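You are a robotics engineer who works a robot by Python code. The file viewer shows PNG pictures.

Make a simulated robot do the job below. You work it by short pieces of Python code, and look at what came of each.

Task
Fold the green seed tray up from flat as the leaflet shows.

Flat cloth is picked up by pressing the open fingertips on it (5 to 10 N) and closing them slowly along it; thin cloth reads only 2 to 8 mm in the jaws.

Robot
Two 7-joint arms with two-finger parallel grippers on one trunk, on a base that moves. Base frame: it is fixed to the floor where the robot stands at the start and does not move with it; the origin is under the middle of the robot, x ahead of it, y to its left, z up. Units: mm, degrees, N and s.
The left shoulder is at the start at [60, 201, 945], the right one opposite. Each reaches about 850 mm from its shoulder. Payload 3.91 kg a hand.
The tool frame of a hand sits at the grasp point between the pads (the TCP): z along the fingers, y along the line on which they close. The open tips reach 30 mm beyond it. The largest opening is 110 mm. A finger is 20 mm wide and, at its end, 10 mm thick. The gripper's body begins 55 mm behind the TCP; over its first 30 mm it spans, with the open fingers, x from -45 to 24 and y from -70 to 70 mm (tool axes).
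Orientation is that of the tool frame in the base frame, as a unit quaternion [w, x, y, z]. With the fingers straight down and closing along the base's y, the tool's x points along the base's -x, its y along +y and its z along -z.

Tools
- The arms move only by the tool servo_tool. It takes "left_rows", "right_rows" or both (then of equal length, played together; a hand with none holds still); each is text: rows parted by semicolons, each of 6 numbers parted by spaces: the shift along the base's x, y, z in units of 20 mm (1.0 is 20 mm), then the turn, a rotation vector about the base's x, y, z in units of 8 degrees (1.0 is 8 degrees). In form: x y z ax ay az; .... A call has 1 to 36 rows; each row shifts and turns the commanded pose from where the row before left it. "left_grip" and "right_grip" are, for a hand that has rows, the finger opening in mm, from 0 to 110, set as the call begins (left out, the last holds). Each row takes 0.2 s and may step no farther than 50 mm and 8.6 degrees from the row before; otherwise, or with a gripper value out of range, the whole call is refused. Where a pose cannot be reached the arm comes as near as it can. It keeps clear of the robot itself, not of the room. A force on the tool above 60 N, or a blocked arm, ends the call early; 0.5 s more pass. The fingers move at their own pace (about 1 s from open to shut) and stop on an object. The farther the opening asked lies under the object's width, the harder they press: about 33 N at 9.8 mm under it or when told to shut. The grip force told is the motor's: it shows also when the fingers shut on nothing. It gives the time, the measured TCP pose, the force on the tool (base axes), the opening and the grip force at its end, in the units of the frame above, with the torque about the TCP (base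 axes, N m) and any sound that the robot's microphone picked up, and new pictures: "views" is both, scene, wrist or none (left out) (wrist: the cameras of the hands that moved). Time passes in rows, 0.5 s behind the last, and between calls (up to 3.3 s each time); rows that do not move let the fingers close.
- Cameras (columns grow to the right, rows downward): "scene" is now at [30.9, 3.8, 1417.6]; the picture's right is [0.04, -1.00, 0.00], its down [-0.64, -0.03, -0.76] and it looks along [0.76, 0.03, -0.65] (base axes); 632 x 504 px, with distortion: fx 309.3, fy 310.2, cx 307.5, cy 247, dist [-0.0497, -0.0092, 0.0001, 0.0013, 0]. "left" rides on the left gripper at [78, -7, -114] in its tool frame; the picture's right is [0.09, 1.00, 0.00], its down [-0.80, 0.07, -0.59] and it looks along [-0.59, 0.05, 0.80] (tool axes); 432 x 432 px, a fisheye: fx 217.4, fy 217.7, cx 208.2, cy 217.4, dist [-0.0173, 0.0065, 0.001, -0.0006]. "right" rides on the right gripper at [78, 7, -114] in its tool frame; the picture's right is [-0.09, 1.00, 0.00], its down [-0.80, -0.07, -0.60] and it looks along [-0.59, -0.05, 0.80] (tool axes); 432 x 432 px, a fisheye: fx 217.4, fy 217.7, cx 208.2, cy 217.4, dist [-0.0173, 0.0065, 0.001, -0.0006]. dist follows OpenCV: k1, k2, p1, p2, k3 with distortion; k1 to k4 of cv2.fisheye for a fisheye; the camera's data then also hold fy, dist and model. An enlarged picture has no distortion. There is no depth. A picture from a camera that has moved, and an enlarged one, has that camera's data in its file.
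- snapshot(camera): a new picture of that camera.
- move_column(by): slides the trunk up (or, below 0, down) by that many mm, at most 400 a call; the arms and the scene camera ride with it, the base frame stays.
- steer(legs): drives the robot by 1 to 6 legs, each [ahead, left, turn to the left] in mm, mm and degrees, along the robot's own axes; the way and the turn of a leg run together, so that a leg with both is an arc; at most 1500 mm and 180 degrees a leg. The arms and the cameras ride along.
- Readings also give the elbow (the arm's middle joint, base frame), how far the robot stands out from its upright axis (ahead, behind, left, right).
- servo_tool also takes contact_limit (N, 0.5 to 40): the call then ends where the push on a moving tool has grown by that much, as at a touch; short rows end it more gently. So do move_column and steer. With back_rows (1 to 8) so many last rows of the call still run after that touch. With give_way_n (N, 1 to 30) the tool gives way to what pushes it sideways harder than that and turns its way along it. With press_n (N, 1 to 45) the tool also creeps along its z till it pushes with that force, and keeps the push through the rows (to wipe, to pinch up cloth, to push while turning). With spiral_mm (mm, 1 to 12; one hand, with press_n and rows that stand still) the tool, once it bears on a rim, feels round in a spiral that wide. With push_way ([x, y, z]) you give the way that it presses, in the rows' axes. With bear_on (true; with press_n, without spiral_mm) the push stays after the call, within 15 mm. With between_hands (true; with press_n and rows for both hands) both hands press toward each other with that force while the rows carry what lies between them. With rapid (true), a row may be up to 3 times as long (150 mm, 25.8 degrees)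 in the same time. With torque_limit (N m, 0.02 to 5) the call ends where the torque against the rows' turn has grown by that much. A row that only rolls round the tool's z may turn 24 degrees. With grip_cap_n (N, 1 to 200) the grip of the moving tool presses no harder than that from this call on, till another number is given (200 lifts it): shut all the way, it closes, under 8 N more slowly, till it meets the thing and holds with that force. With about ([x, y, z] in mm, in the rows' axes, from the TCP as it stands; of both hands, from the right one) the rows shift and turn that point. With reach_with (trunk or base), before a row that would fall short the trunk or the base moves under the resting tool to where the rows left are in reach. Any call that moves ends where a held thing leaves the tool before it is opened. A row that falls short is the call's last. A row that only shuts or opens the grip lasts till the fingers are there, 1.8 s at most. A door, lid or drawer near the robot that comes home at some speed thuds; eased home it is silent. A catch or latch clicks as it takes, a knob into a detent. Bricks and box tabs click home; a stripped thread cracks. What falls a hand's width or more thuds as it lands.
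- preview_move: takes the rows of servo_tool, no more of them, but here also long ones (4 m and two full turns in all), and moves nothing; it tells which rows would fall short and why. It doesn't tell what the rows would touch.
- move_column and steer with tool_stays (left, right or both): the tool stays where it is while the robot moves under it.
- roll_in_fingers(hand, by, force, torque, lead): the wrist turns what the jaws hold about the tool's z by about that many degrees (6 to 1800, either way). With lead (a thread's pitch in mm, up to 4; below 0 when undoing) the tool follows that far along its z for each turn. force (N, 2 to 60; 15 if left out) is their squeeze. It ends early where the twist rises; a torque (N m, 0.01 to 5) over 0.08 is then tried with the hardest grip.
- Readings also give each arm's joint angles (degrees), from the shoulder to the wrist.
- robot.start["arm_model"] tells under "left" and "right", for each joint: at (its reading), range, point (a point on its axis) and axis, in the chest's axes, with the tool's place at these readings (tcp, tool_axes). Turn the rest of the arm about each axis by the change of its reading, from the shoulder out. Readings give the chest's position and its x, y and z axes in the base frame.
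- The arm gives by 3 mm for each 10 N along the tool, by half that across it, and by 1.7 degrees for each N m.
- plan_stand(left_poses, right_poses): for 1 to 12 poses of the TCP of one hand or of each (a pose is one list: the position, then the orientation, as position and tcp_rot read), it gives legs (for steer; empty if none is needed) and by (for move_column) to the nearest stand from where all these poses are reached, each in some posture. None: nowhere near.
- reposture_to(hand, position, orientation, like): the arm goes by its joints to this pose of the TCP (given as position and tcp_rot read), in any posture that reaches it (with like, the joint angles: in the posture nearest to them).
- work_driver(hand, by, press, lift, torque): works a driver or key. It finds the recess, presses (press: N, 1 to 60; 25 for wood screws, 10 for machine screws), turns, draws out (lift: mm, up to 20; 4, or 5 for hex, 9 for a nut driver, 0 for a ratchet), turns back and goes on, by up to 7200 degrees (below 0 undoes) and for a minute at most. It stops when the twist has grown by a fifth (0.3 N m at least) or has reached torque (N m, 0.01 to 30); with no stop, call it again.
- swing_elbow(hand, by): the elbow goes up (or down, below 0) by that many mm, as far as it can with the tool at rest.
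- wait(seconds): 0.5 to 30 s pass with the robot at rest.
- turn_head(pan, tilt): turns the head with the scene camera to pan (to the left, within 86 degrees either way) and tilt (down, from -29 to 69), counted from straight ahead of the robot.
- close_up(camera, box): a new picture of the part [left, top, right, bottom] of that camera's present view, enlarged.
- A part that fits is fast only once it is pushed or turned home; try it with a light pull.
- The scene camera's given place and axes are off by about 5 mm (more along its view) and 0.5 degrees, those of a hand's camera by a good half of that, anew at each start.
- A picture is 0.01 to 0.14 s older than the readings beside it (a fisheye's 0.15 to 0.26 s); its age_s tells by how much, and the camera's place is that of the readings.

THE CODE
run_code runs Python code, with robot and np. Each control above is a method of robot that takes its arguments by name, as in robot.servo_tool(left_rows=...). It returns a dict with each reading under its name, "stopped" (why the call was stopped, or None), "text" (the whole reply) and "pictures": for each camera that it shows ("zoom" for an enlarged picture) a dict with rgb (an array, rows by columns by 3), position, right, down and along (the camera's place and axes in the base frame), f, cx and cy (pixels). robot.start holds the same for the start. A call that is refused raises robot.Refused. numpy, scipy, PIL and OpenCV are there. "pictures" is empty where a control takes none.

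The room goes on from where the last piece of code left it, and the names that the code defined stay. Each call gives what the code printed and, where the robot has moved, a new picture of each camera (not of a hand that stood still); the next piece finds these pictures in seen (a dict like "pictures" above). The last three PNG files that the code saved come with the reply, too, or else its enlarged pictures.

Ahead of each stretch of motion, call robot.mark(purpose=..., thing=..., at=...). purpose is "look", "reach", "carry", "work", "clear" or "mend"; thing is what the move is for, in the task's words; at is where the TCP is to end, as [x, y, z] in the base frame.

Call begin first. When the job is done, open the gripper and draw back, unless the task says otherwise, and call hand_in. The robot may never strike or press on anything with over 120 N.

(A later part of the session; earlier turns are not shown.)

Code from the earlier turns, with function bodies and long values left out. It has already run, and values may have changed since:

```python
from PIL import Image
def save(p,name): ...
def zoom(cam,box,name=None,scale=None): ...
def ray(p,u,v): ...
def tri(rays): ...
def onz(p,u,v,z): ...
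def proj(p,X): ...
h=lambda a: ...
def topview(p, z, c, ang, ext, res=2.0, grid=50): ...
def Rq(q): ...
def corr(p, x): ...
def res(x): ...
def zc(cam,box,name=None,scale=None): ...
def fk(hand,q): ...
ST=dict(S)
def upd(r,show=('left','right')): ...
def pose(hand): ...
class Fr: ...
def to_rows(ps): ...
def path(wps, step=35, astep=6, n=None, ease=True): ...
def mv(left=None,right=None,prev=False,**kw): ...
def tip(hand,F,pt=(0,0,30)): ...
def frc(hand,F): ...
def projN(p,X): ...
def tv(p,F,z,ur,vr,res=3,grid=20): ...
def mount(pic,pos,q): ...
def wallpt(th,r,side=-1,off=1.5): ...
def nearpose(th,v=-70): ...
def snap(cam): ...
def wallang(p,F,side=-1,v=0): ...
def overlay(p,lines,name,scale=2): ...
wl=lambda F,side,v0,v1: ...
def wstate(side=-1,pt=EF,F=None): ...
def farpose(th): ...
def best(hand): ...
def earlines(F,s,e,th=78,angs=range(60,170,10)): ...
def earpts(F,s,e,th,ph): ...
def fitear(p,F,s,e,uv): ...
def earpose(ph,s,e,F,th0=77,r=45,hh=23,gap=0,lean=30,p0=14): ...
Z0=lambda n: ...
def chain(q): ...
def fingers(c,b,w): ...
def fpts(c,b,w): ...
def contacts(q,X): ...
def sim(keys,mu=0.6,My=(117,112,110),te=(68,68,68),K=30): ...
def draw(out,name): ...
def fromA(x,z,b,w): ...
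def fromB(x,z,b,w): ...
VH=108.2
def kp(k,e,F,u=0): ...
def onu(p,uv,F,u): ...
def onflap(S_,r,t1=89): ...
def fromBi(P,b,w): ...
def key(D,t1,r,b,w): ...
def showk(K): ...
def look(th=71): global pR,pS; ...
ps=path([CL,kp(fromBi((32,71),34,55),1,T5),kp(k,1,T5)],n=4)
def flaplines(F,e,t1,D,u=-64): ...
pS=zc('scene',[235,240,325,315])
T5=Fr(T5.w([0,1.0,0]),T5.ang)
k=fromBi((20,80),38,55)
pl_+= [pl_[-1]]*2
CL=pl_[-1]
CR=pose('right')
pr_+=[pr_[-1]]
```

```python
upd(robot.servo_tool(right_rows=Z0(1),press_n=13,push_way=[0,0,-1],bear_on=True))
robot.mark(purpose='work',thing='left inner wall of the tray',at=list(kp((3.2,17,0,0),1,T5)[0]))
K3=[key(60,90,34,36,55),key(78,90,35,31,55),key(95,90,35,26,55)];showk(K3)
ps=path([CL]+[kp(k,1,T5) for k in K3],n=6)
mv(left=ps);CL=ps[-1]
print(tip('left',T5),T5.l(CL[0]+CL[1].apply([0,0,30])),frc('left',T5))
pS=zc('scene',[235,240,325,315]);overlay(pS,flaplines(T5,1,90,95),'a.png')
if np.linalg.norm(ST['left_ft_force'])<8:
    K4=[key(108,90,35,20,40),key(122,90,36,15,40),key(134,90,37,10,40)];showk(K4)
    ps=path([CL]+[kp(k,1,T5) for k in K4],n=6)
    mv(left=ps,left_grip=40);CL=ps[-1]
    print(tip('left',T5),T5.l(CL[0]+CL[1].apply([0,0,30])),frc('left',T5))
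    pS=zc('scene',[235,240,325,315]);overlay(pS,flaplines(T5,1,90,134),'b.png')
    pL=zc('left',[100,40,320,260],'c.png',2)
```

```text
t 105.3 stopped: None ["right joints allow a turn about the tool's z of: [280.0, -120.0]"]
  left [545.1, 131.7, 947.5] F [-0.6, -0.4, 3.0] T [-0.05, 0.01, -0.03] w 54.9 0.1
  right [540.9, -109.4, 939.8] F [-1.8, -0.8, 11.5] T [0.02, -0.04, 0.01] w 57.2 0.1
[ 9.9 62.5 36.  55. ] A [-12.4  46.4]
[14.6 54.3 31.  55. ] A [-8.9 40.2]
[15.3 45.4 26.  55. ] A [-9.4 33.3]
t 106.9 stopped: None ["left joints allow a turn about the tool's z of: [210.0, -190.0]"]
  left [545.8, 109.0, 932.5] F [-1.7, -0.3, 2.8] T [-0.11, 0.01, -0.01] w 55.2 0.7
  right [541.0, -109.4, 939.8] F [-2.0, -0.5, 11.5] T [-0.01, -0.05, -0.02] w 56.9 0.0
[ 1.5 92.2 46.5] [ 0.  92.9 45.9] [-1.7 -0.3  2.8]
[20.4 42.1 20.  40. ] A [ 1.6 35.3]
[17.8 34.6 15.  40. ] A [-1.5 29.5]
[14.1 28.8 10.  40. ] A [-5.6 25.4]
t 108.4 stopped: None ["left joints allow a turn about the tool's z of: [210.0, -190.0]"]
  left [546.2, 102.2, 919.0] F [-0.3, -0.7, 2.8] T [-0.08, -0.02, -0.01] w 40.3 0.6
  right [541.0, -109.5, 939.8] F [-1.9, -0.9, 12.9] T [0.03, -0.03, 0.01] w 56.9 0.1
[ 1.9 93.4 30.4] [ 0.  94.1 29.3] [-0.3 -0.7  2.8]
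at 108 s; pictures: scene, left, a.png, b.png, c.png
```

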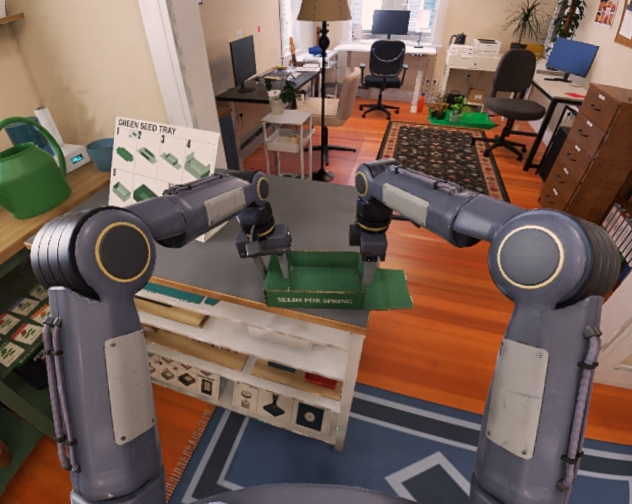

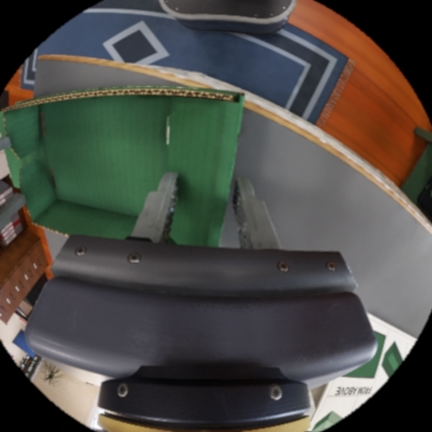

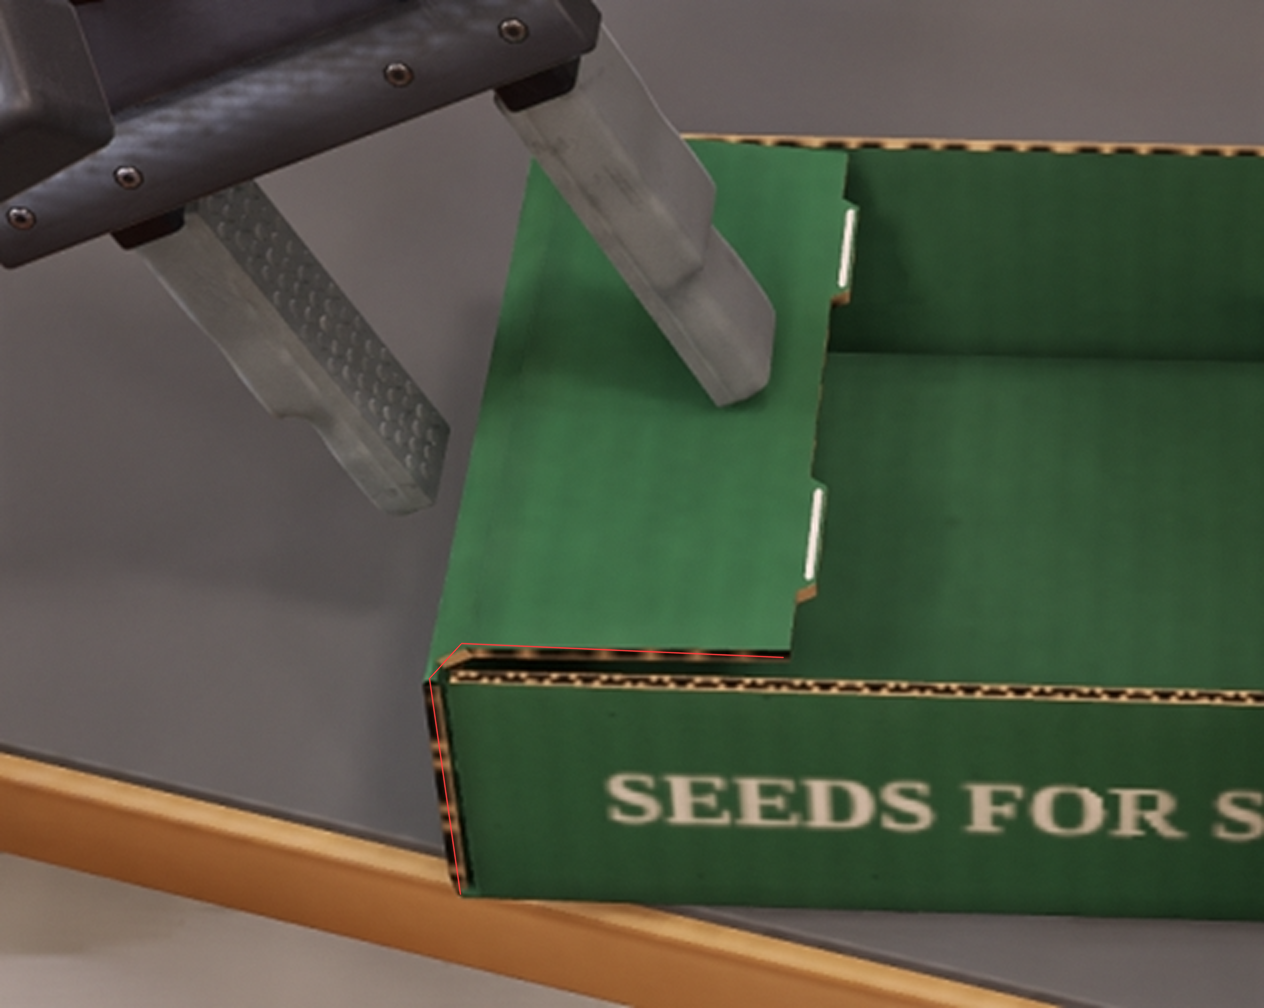

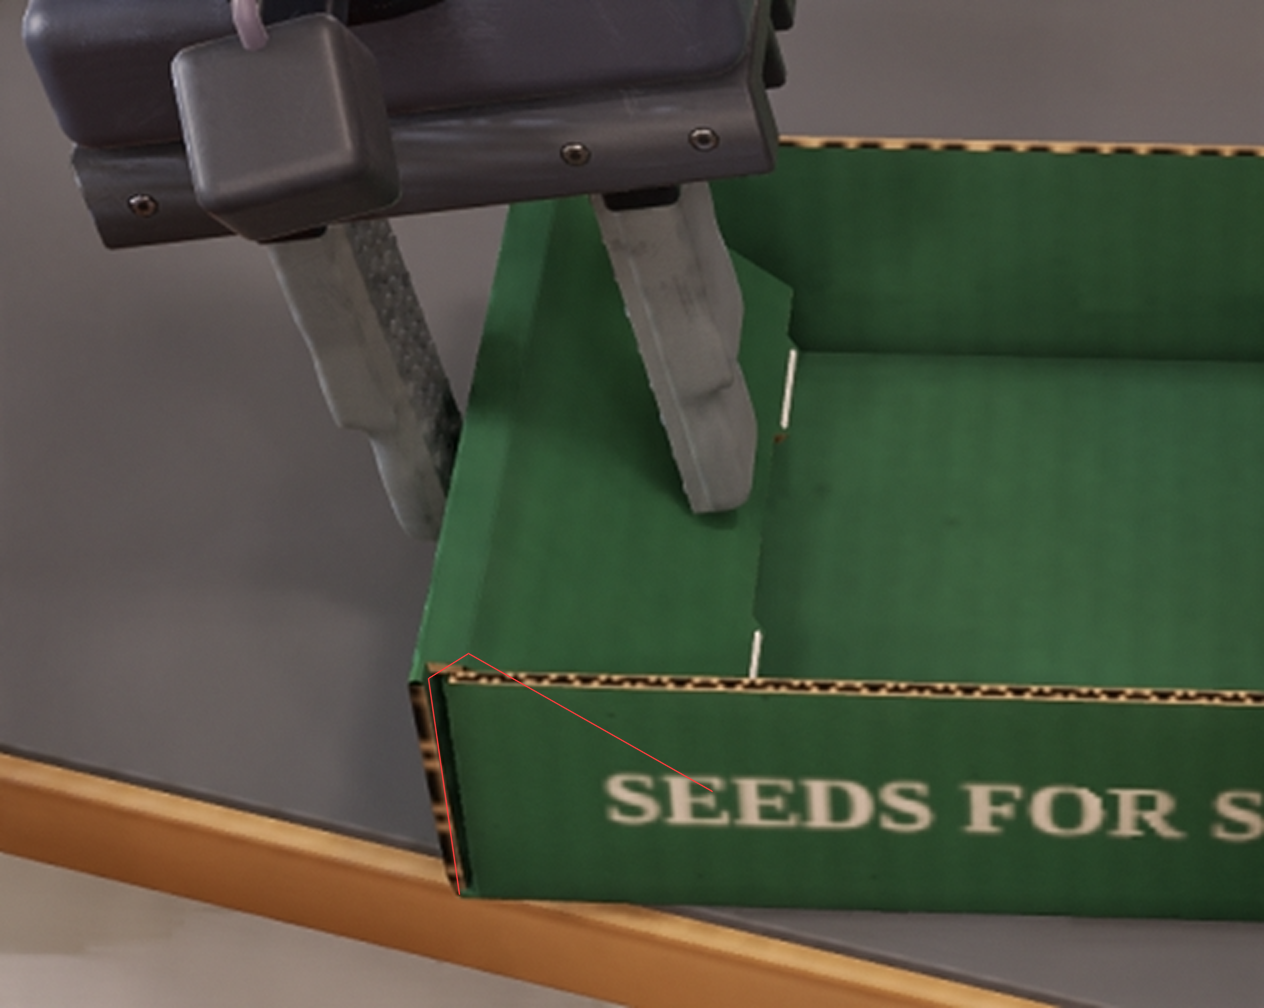

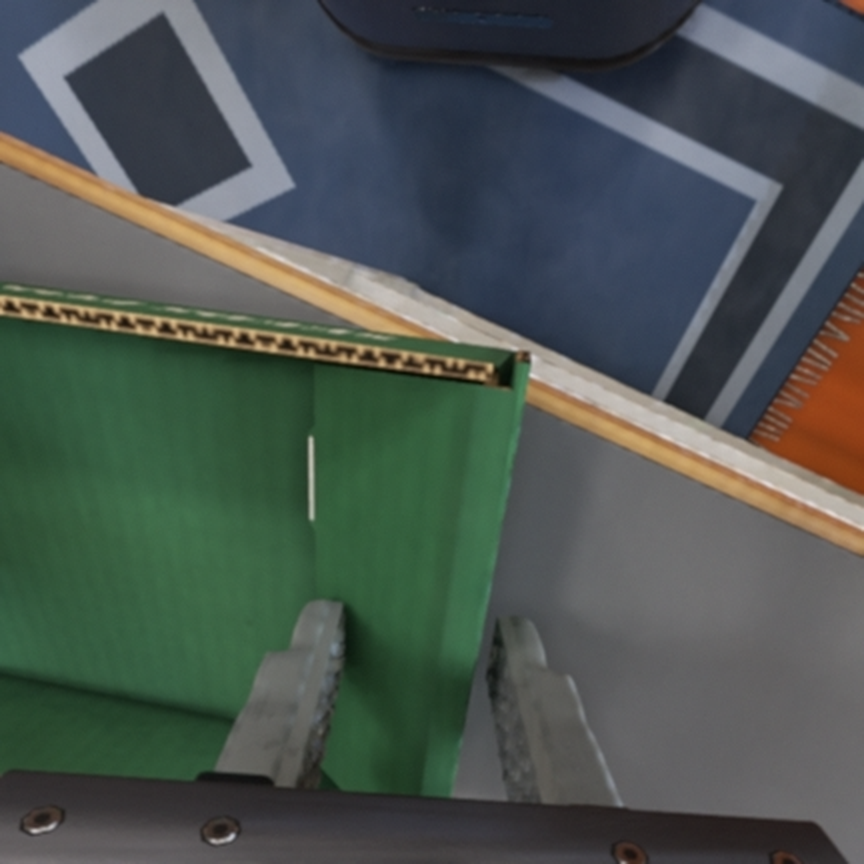

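```python
K5=[fromA(-3.5,21,3,24)];showk(K5)
ps=path([CL]+[kp(k,1,T5) for k in K5],n=2);ps+=[ps[-1]]
mv(left=ps,left_grip=24);CL=ps[-1]
print(tip('left',T5),T5.l(CL[0]+CL[1].apply([0,0,30])),frc('left',T5))
pS=zc('scene',[235,240,325,315],'a.png',2)
if np.linalg.norm(ST['left_ft_force'])<8 and ST['left_gripper_force']<10:
    ps=path([CL,kp((3.0,19,0,0),1,T5)],n=2);ps+=[ps[-1]]*3
    r=mv(left=ps,left_grip=0,grip_cap_n=15);CL=ps[-1];print(r['text'])
    print(tip('left',T5),T5.l(CL[0]+CL[1].apply([0,0,30])),frc('left',T5))
    pS=zc('scene',[235,240,325,315],'b.png',2)
    pL=zc('left',[120,60,300,240],'c.png',2)
```

```text
[ 8.5 21.6  3.  24. ] A [-3.5 21. ]
t 109.4 stopped: None ["left joints allow a turn about the tool's z of: [210.0, -190.0]"]
  left [545.0, 104.4, 910.8] F [1.3, -2.9, -0.1] T [-0.11, 0.0, -0.02] w 24.5 1.0
  right [541.0, -109.5, 939.8] F [-1.5, -0.1, 11.9] T [0.03, -0.07, -0.03] w 56.9 0.0
[ 0.6 99.1 21.8] [ 0.  99.7 22.1] [ 1.3 -2.9 -0.1]
t 110.6 stopped: None ["left joints allow a turn about the tool's z of: [210.0, -190.0]"]
  left [544.8, 105.6, 909.2] F [-1.1, -7.2, 4.1] T [-0.52, -0.06, -0.09] w 21.2 15.2
  right [543.0, -110.2, 940.2] F [-1.1, 0.2, 13.5] T [0.07, -0.04, 0.05] w 57.0 0.0
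time: 110.6
left_position: [544.8, 105.6, 909.2]
left_tcp_rot: [0.0, 0.003, 1.0, -0.008]
left_ft_force: [-1.1, -7.2, 4.1]
left_mean force: [-0.43, -7.28, 3.94]
left_ft_torque: [-0.52, -0.06, -0.09]
left_gripper_width: 21.2
left_gripper_force: 15.2
left_joint angles: [-18.9, 45.0, -6.2, 68.6, -14.6, 73.1, 19.2]
left_elbow: [286.8, 212.1, 1196.4]
right_position: [543.0, -110.2, 940.2]
right_tcp_rot: [0.001, -0.703, 0.712, -0.004]
right_ft_force: [-1.1, 0.2, 13.5]
right_mean force: [-0.63, 0.74, 12.92]
right_still pressing with: 13
right_ft_torque: [0.07, -0.04, 0.05]
right_gripper_width: 57.0
right_gripper_force: 0.0
right_joint angles: [-13.7, 43.0, 5.5, 66.7, -23.2, 78.7, -64.9]
right_elbow: [284.5, -235.2, 1199.7]
left joints allow a turn about the tool's z of: [210.0, -190.0]
trunk travel left (down, up): [-390.0, 200.0]
robot x, y, heading: [-0.1, 2.2, -0.1]
stands out: [598.0, 292.0, 291.0, 308.0]
chest position: [-16.9, -0.8, 947.7]
chest axes: [[0.9998, -0.0002, 0.0185], [0.0002, 1.0, 0.0005], [-0.0185, -0.0005, 0.9998]]
head pan, tilt: [2.5, 41.3]
[  0.6 101.3  20.2] [  0.  105.2  19.5] [-1.  -7.2  4.1]
at 111 s; pictures: scene, left, a.png, b.png, c.png
```

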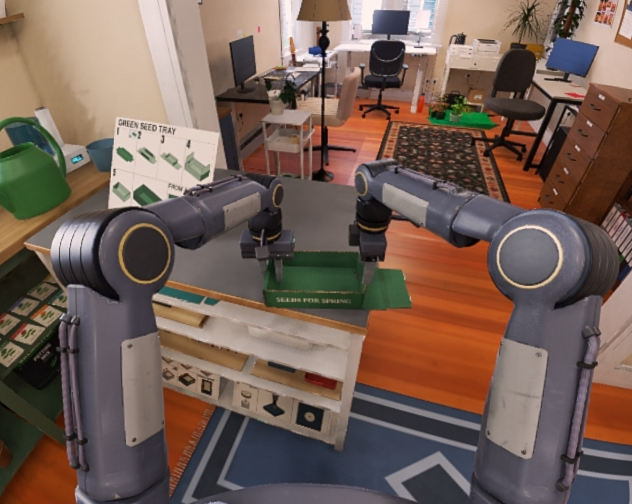

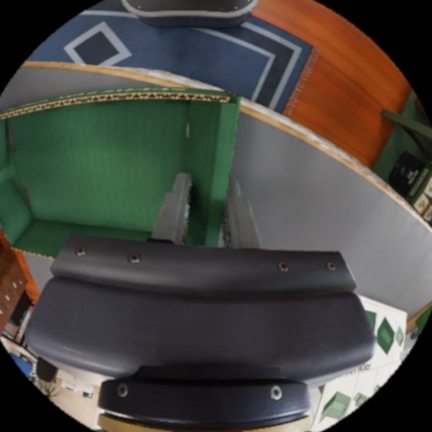

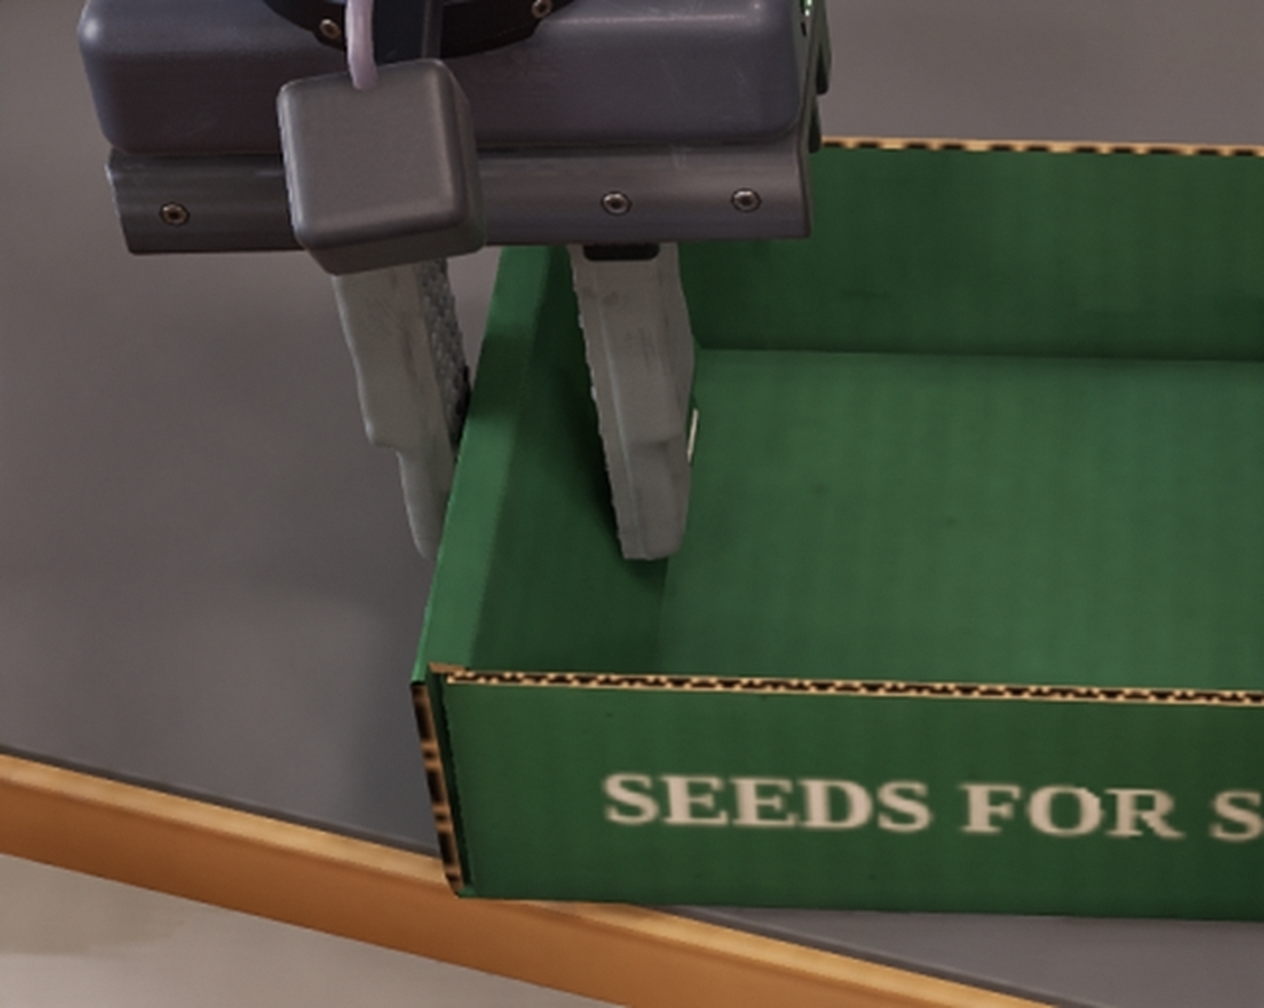

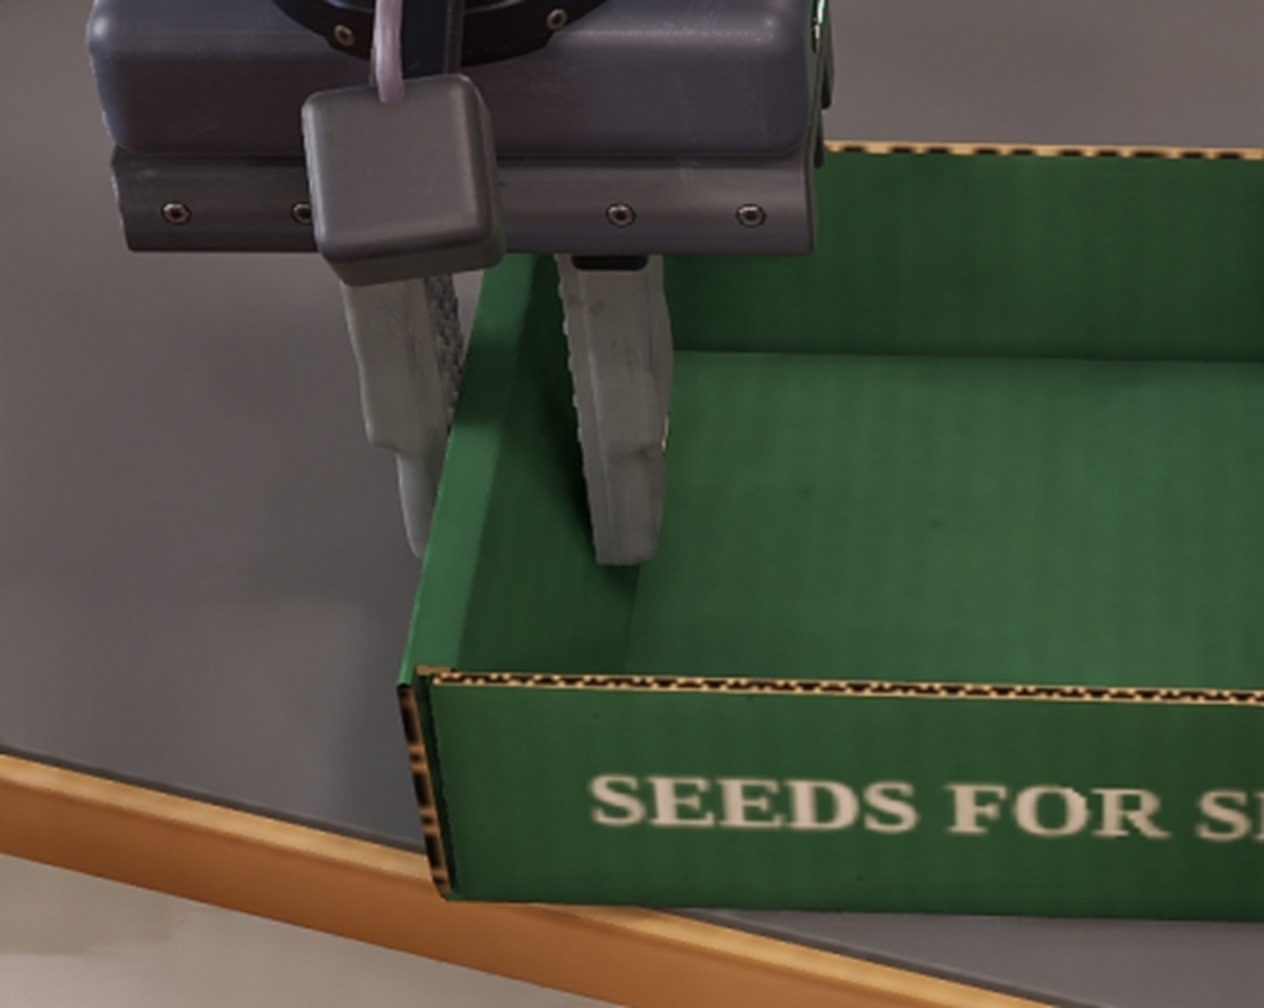

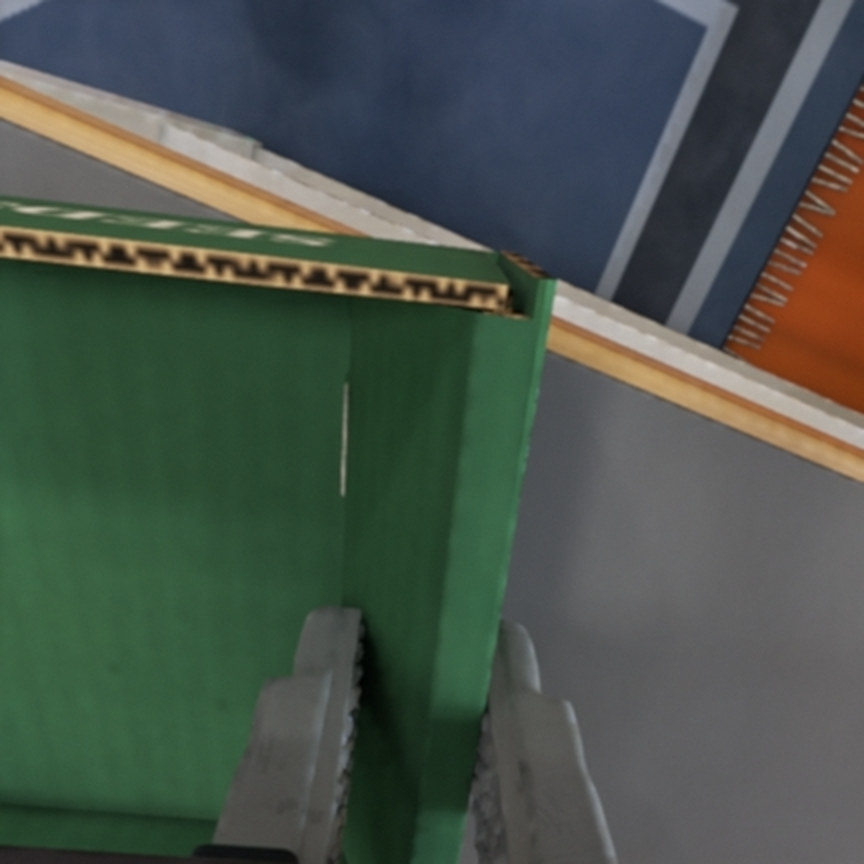

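```python
T5=Fr(T5.w([0,2.4,0]),T5.ang)
ps=path([CL,kp((5.8,18.5,-7,31),1,T5)],n=2)
mv(left=ps,left_grip=31);CL=ps[-1]
print(tip('left',T5),T5.l(CL[0]+CL[1].apply([0,0,30])),frc('left',T5))
pS=zc('scene',[235,240,325,315]);overlay(pS,flaplines(T5,1,90,160),'a.png')
ps=path([CL,kp((1.2,18.2,-7,0),1,T5)],n=3,ease=False);ps+=[ps[-1]]*3
r=mv(left=ps,left_grip=0,grip_cap_n=28);CL=ps[-1]
print(tip('left',T5),T5.l(CL[0]+CL[1].apply([0,0,30])),frc('left',T5))
pS=zc('scene',[235,240,325,315],'b.png',2)
pL=zc('left',[120,60,300,240],'c.png',2)
```

```text
t 111.6 stopped: None ["left joints allow a turn about the tool's z of: [210.0, -190.0]"]
  left [545.9, 104.1, 906.3] F [0.4, -3.9, -0.8] T [-0.11, -0.01, -0.01] w 31.5 1.6
  right [543.2, -110.1, 940.1] F [-1.7, 0.6, 11.8] T [0.03, -0.02, -0.01] w 57.1 0.0
[  1.7 101.7  17.5] [ -0.  102.4  19. ] [ 0.5 -3.9 -0.8]
t 113.0 stopped: None ["left joints allow a turn about the tool's z of: [210.0, -190.0]"]
  left [545.9, 112.9, 908.6] F [-1.5, 2.6, 3.3] T [-0.52, -0.17, -0.01] w 12.1 17.9
  right [543.2, -110.1, 939.9] F [-0.9, -0.6, 12.7] T [0.03, 0.09, 0.0] w 57.7 0.2
[  1.5 110.3  19.8] [ -0.  107.   18.7] [-1.5  2.6  3.3]
at 113 s; pictures: scene, left, a.png, b.png, c.png
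```

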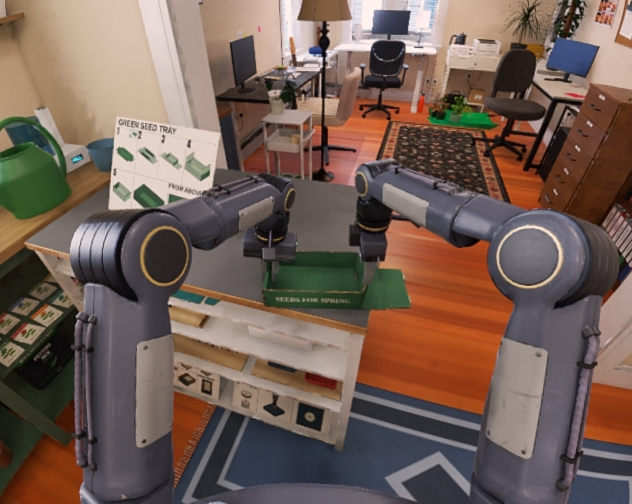

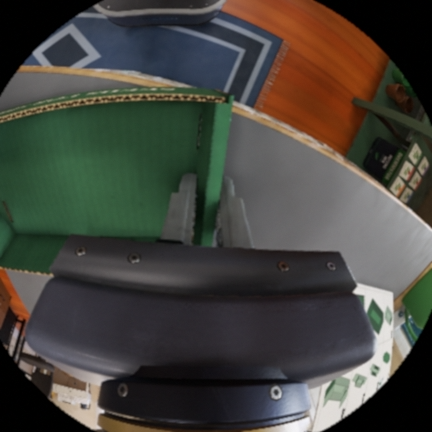

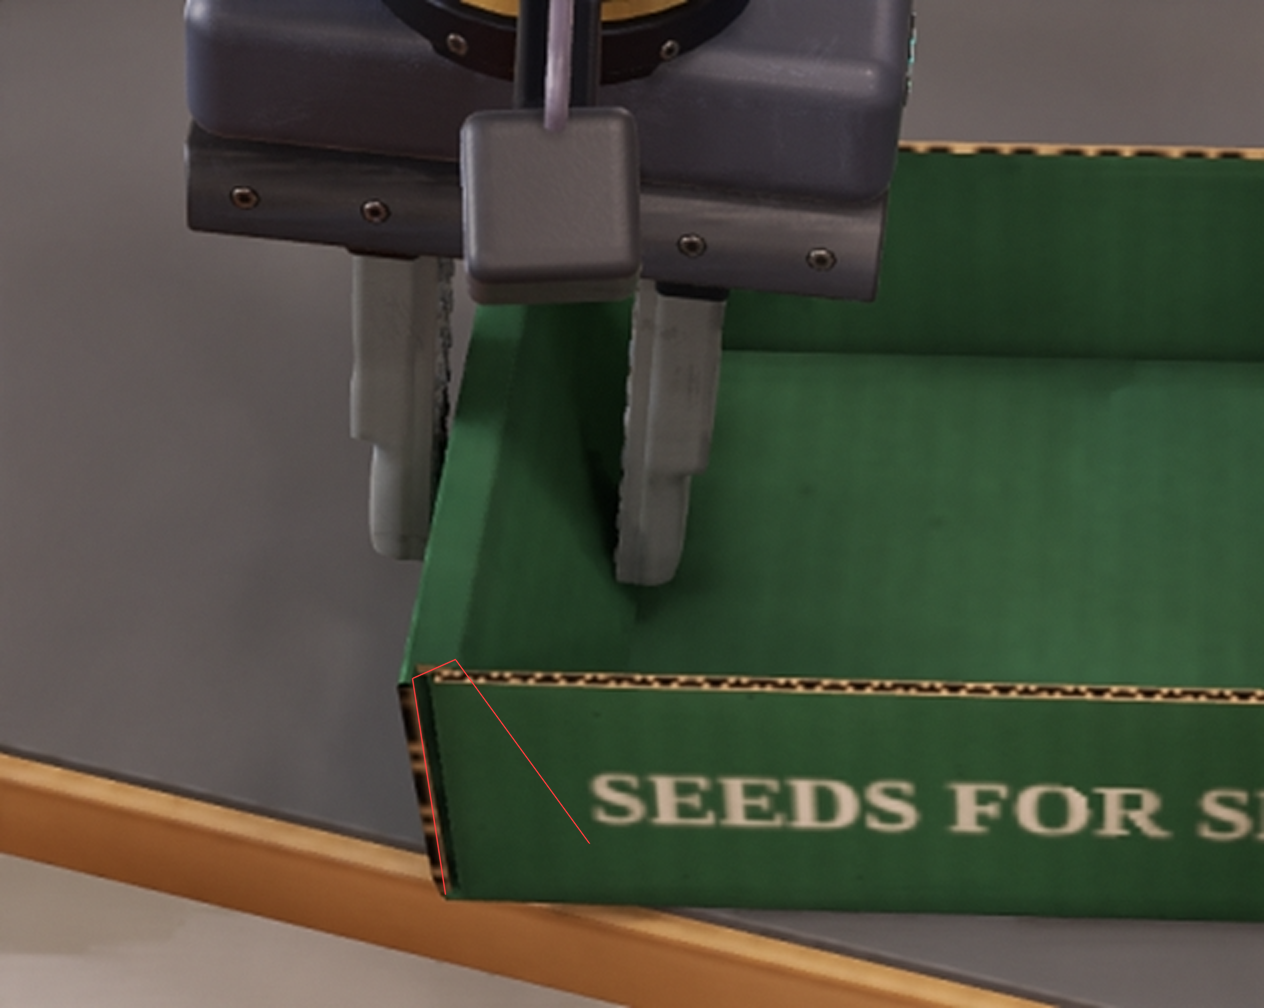

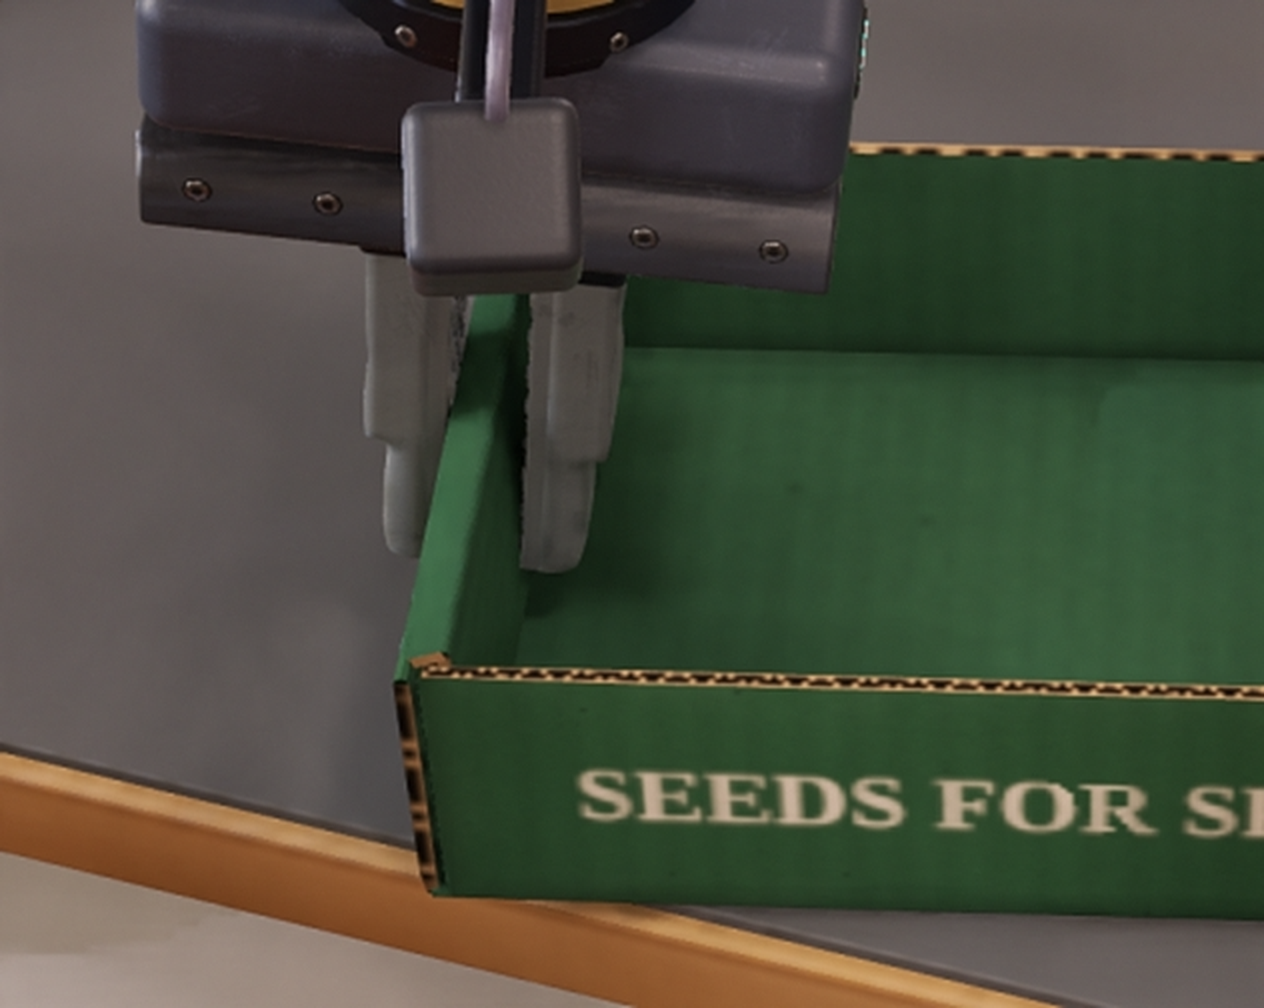

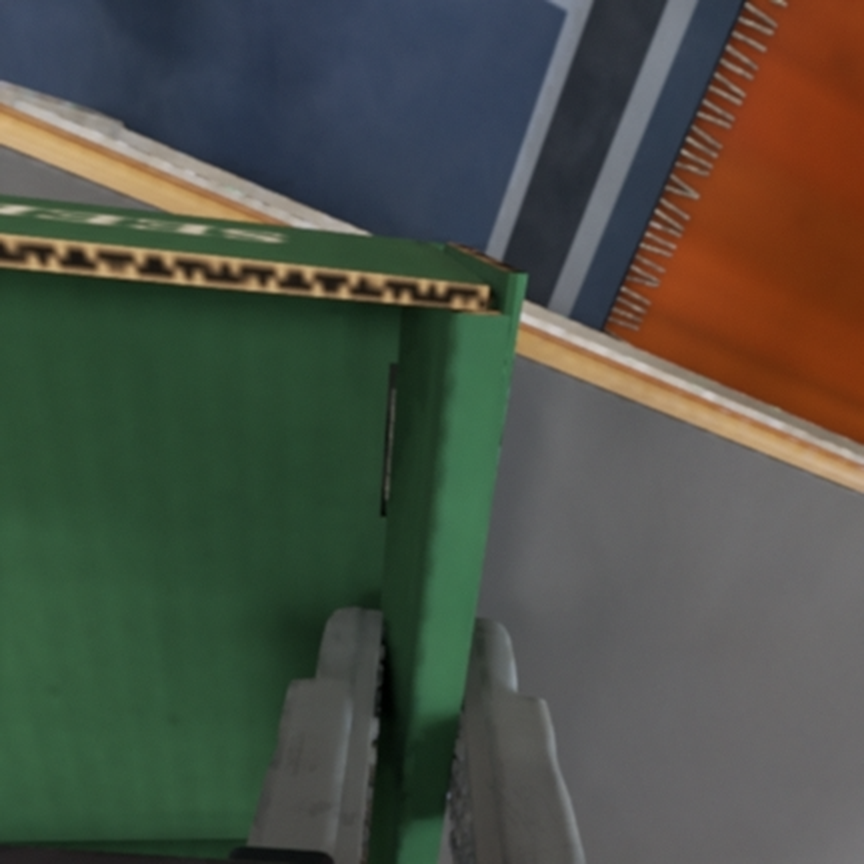

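```python
T5=Fr(T5.w([0.5,2.0,0]),T5.ang)
ps=path([CL,(CL[0]+[0,0.5,-9],CL[1])],n=4,ease=False)
r=mv(left=ps,left_grip=0,grip_cap_n=12,contact_limit=24);CL=ps[-1]
print(tip('left',T5),T5.l(CL[0]+CL[1].apply([0,0,30])),frc('left',T5))
pS=zc('scene',[235,240,325,315],'b.png',2)
pL=zc('left',[160,80,260,180],'c.png',2)
```

```text
t 114.4 stopped: None ["left joints allow a turn about the tool's z of: [210.0, -190.0]"]
  left [546.8, 112.5, 905.3] F [-3.2, 5.2, 18.6] T [-0.41, 0.01, -0.06] w 12.5 13.5
  right [543.2, -110.1, 939.8] F [1.7, -0.2, 12.6] T [0.03, 0.1, 0.01] w 57.7 0.1
[  2.1 107.8  16.5] [ -0.5 105.5   9.7] [-3.3  5.2 18.6]
at 114 s; pictures: scene, b.png, c.png
```

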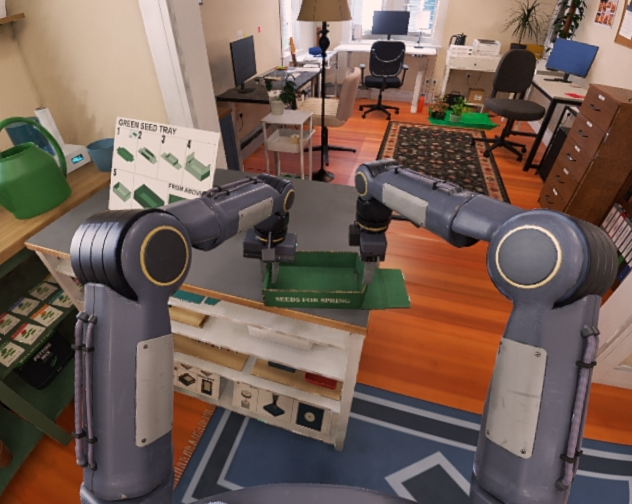

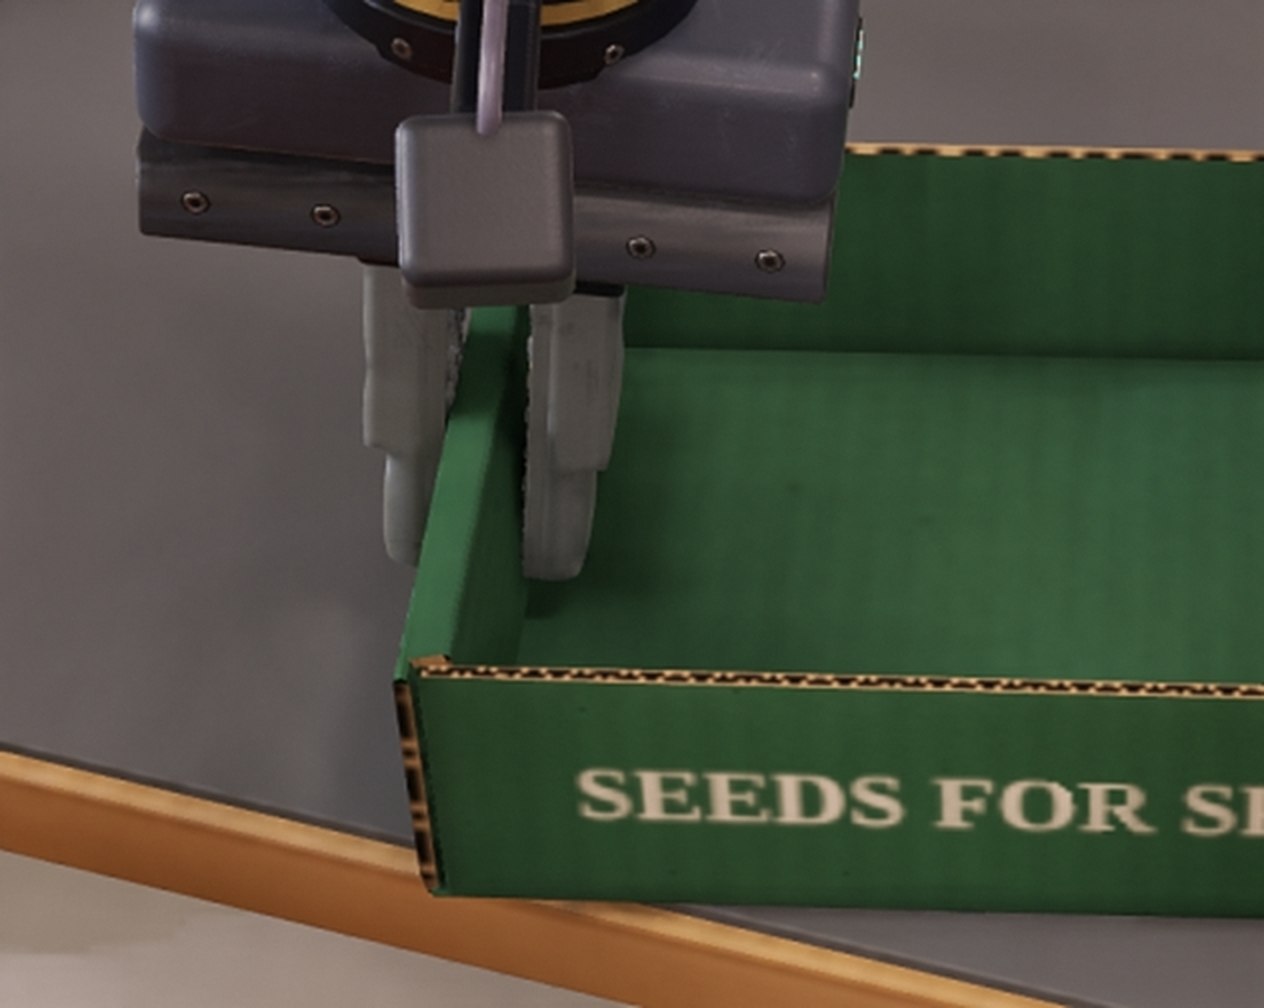

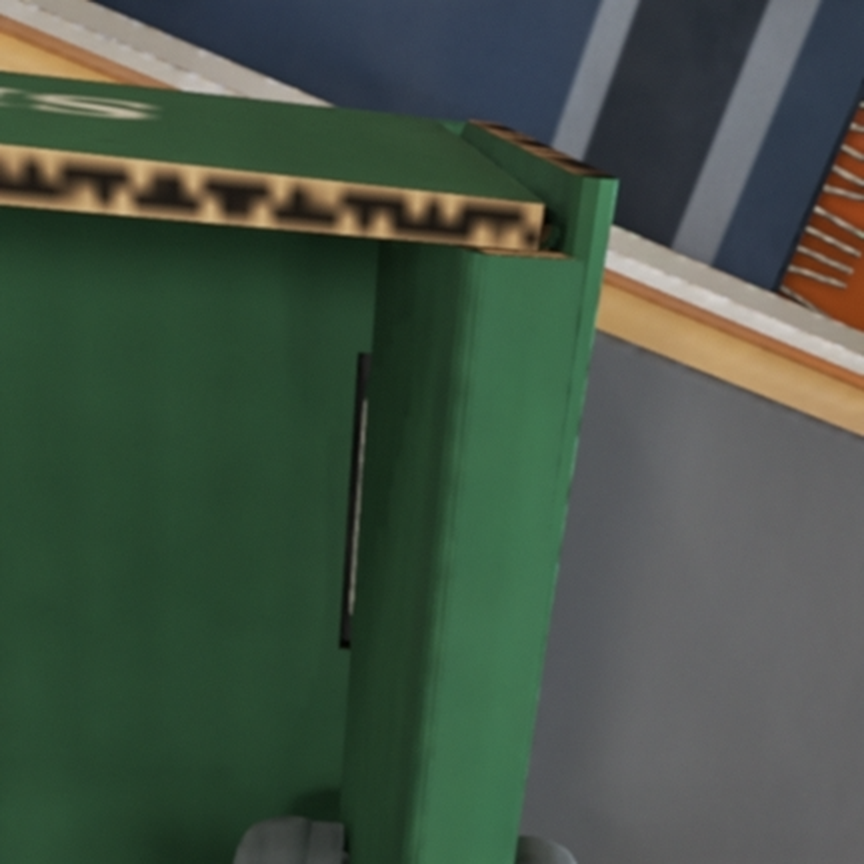

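```python
ps=path([CL,(CL[0]+[0,0.5,0],CL[1])],n=1);ps+=[ps[-1]]*2
r=mv(left=ps,left_grip=0,grip_cap_n=4);CL=ps[-1]
print(tip('left',T5),T5.l(CL[0]+CL[1].apply([0,0,30])),frc('left',T5))
pS=zc('scene',[250,265,300,305],'b.png',2)
pL=zc('left',[170,85,250,165],'c.png',2)
```

```text
t 115.1 stopped: None ["left joints allow a turn about the tool's z of: [210.0, -190.0]", 'heard: click, click']
  left [546.4, 112.1, 900.7] F [-0.7, 2.7, 5.6] T [-0.14, 0.03, -0.07] w 14.5 4.1
  right [543.3, -110.1, 939.9] F [-0.7, 0.3, 12.5] T [0.04, 0.08, -0.01] w 57.7 0.0
[  1.5 107.7  11.9] [ -0.5 106.    9.7] [-0.7  2.7  5.6]
at 115 s; pictures: scene, left, b.png, c.png
```

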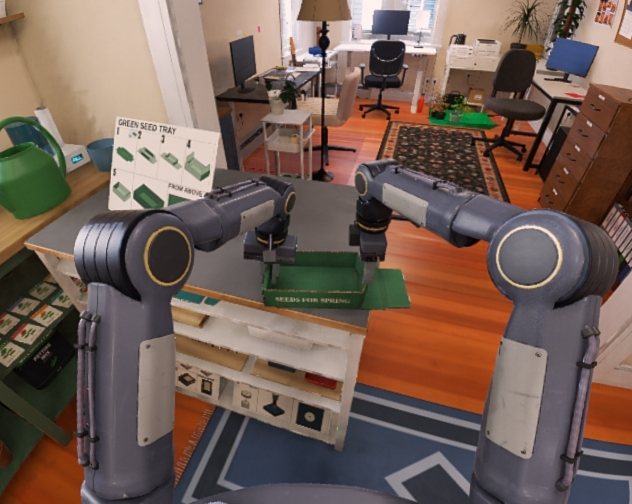

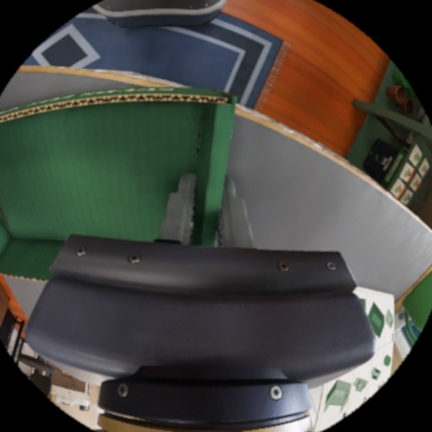

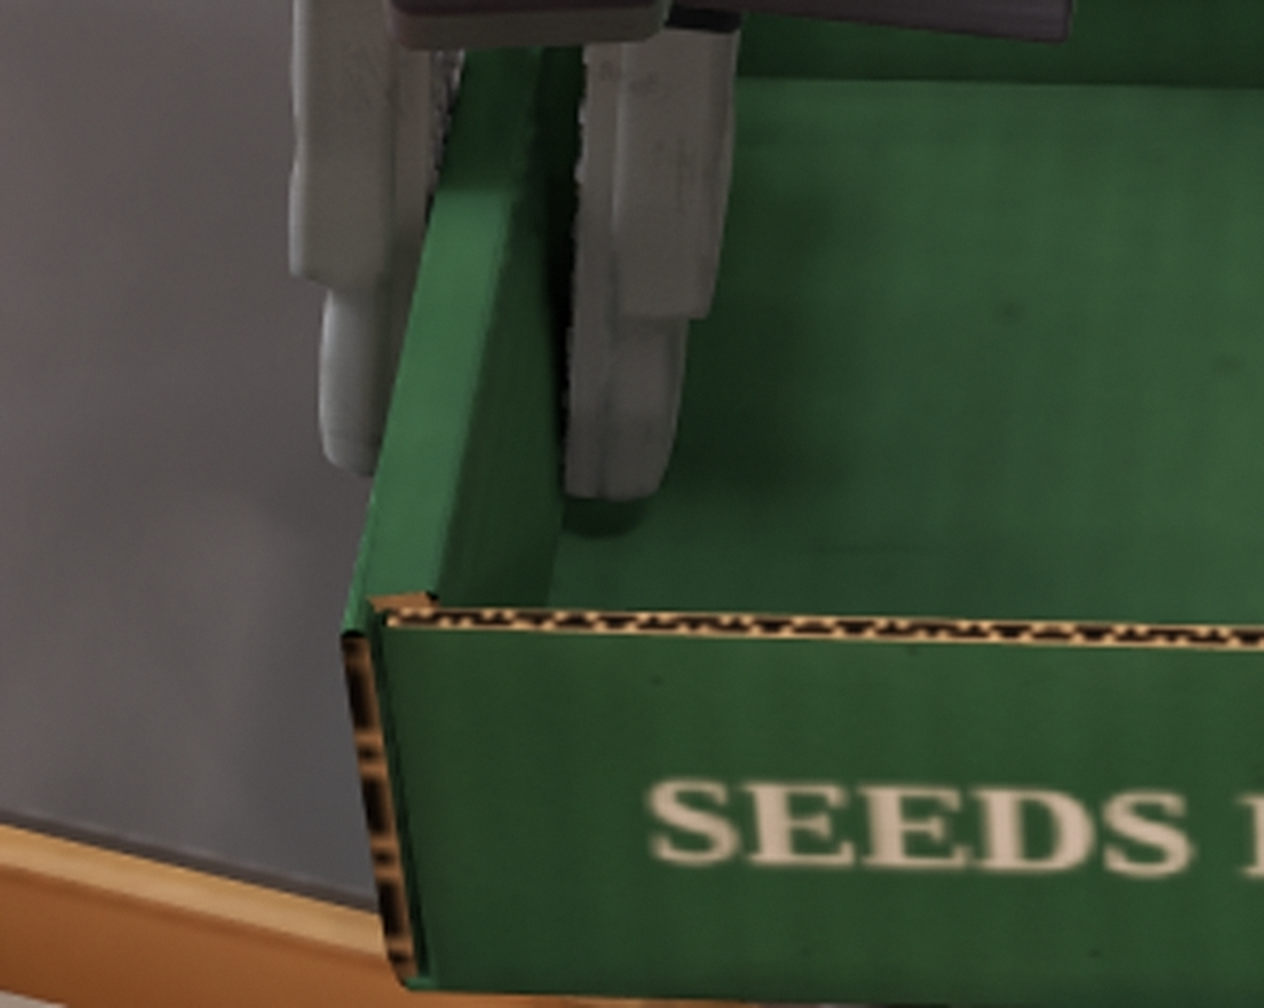

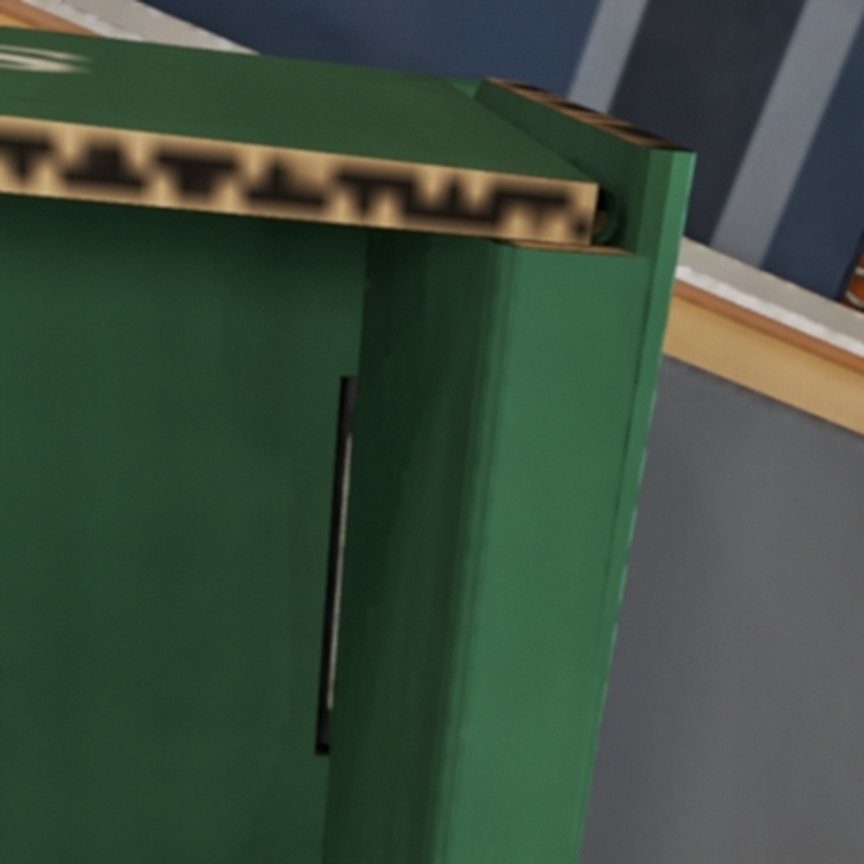

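```python
robot.mark(purpose='work',thing='left end of the tray, seated and held down',at=list(kp((1.2,4,-7,0),1,T5)[0]))
ps=path([CL,(CL[0]+[0,1.0,-8],CL[1])],n=3,ease=False);ps+=[ps[-1]]
mv(left=ps,left_grip=0,grip_cap_n=7,press_n=18,push_way=[0,0,-1],bear_on=True)
print(tip('left',T5),frc('left',T5))
pS=zc('scene',[250,265,300,305],'b.png',2)
pL=zc('left',[170,80,250,160],'c.png',2)
Image.fromarray(tv(snap('right'),T5,3.5,(-100,100),(-240,0))).save('a.png')
```

```text
t 116.1 stopped: None ["left joints allow a turn about the tool's z of: [210.0, -190.0]"]
  left [546.0, 112.3, 893.2] F [-1.5, 3.1, 17.3] T [-0.45, 0.12, -0.07] w 14.5 7.0
  right [543.2, -110.1, 939.9] F [-0.3, 0.5, 13.0] T [0.05, 0.06, -0.01] w 57.7 0.1
[  1.2 107.5   4.4] [-1.5  3.1 17.3]
at 116 s; pictures: scene, left, b.png, c.png, a.png
```

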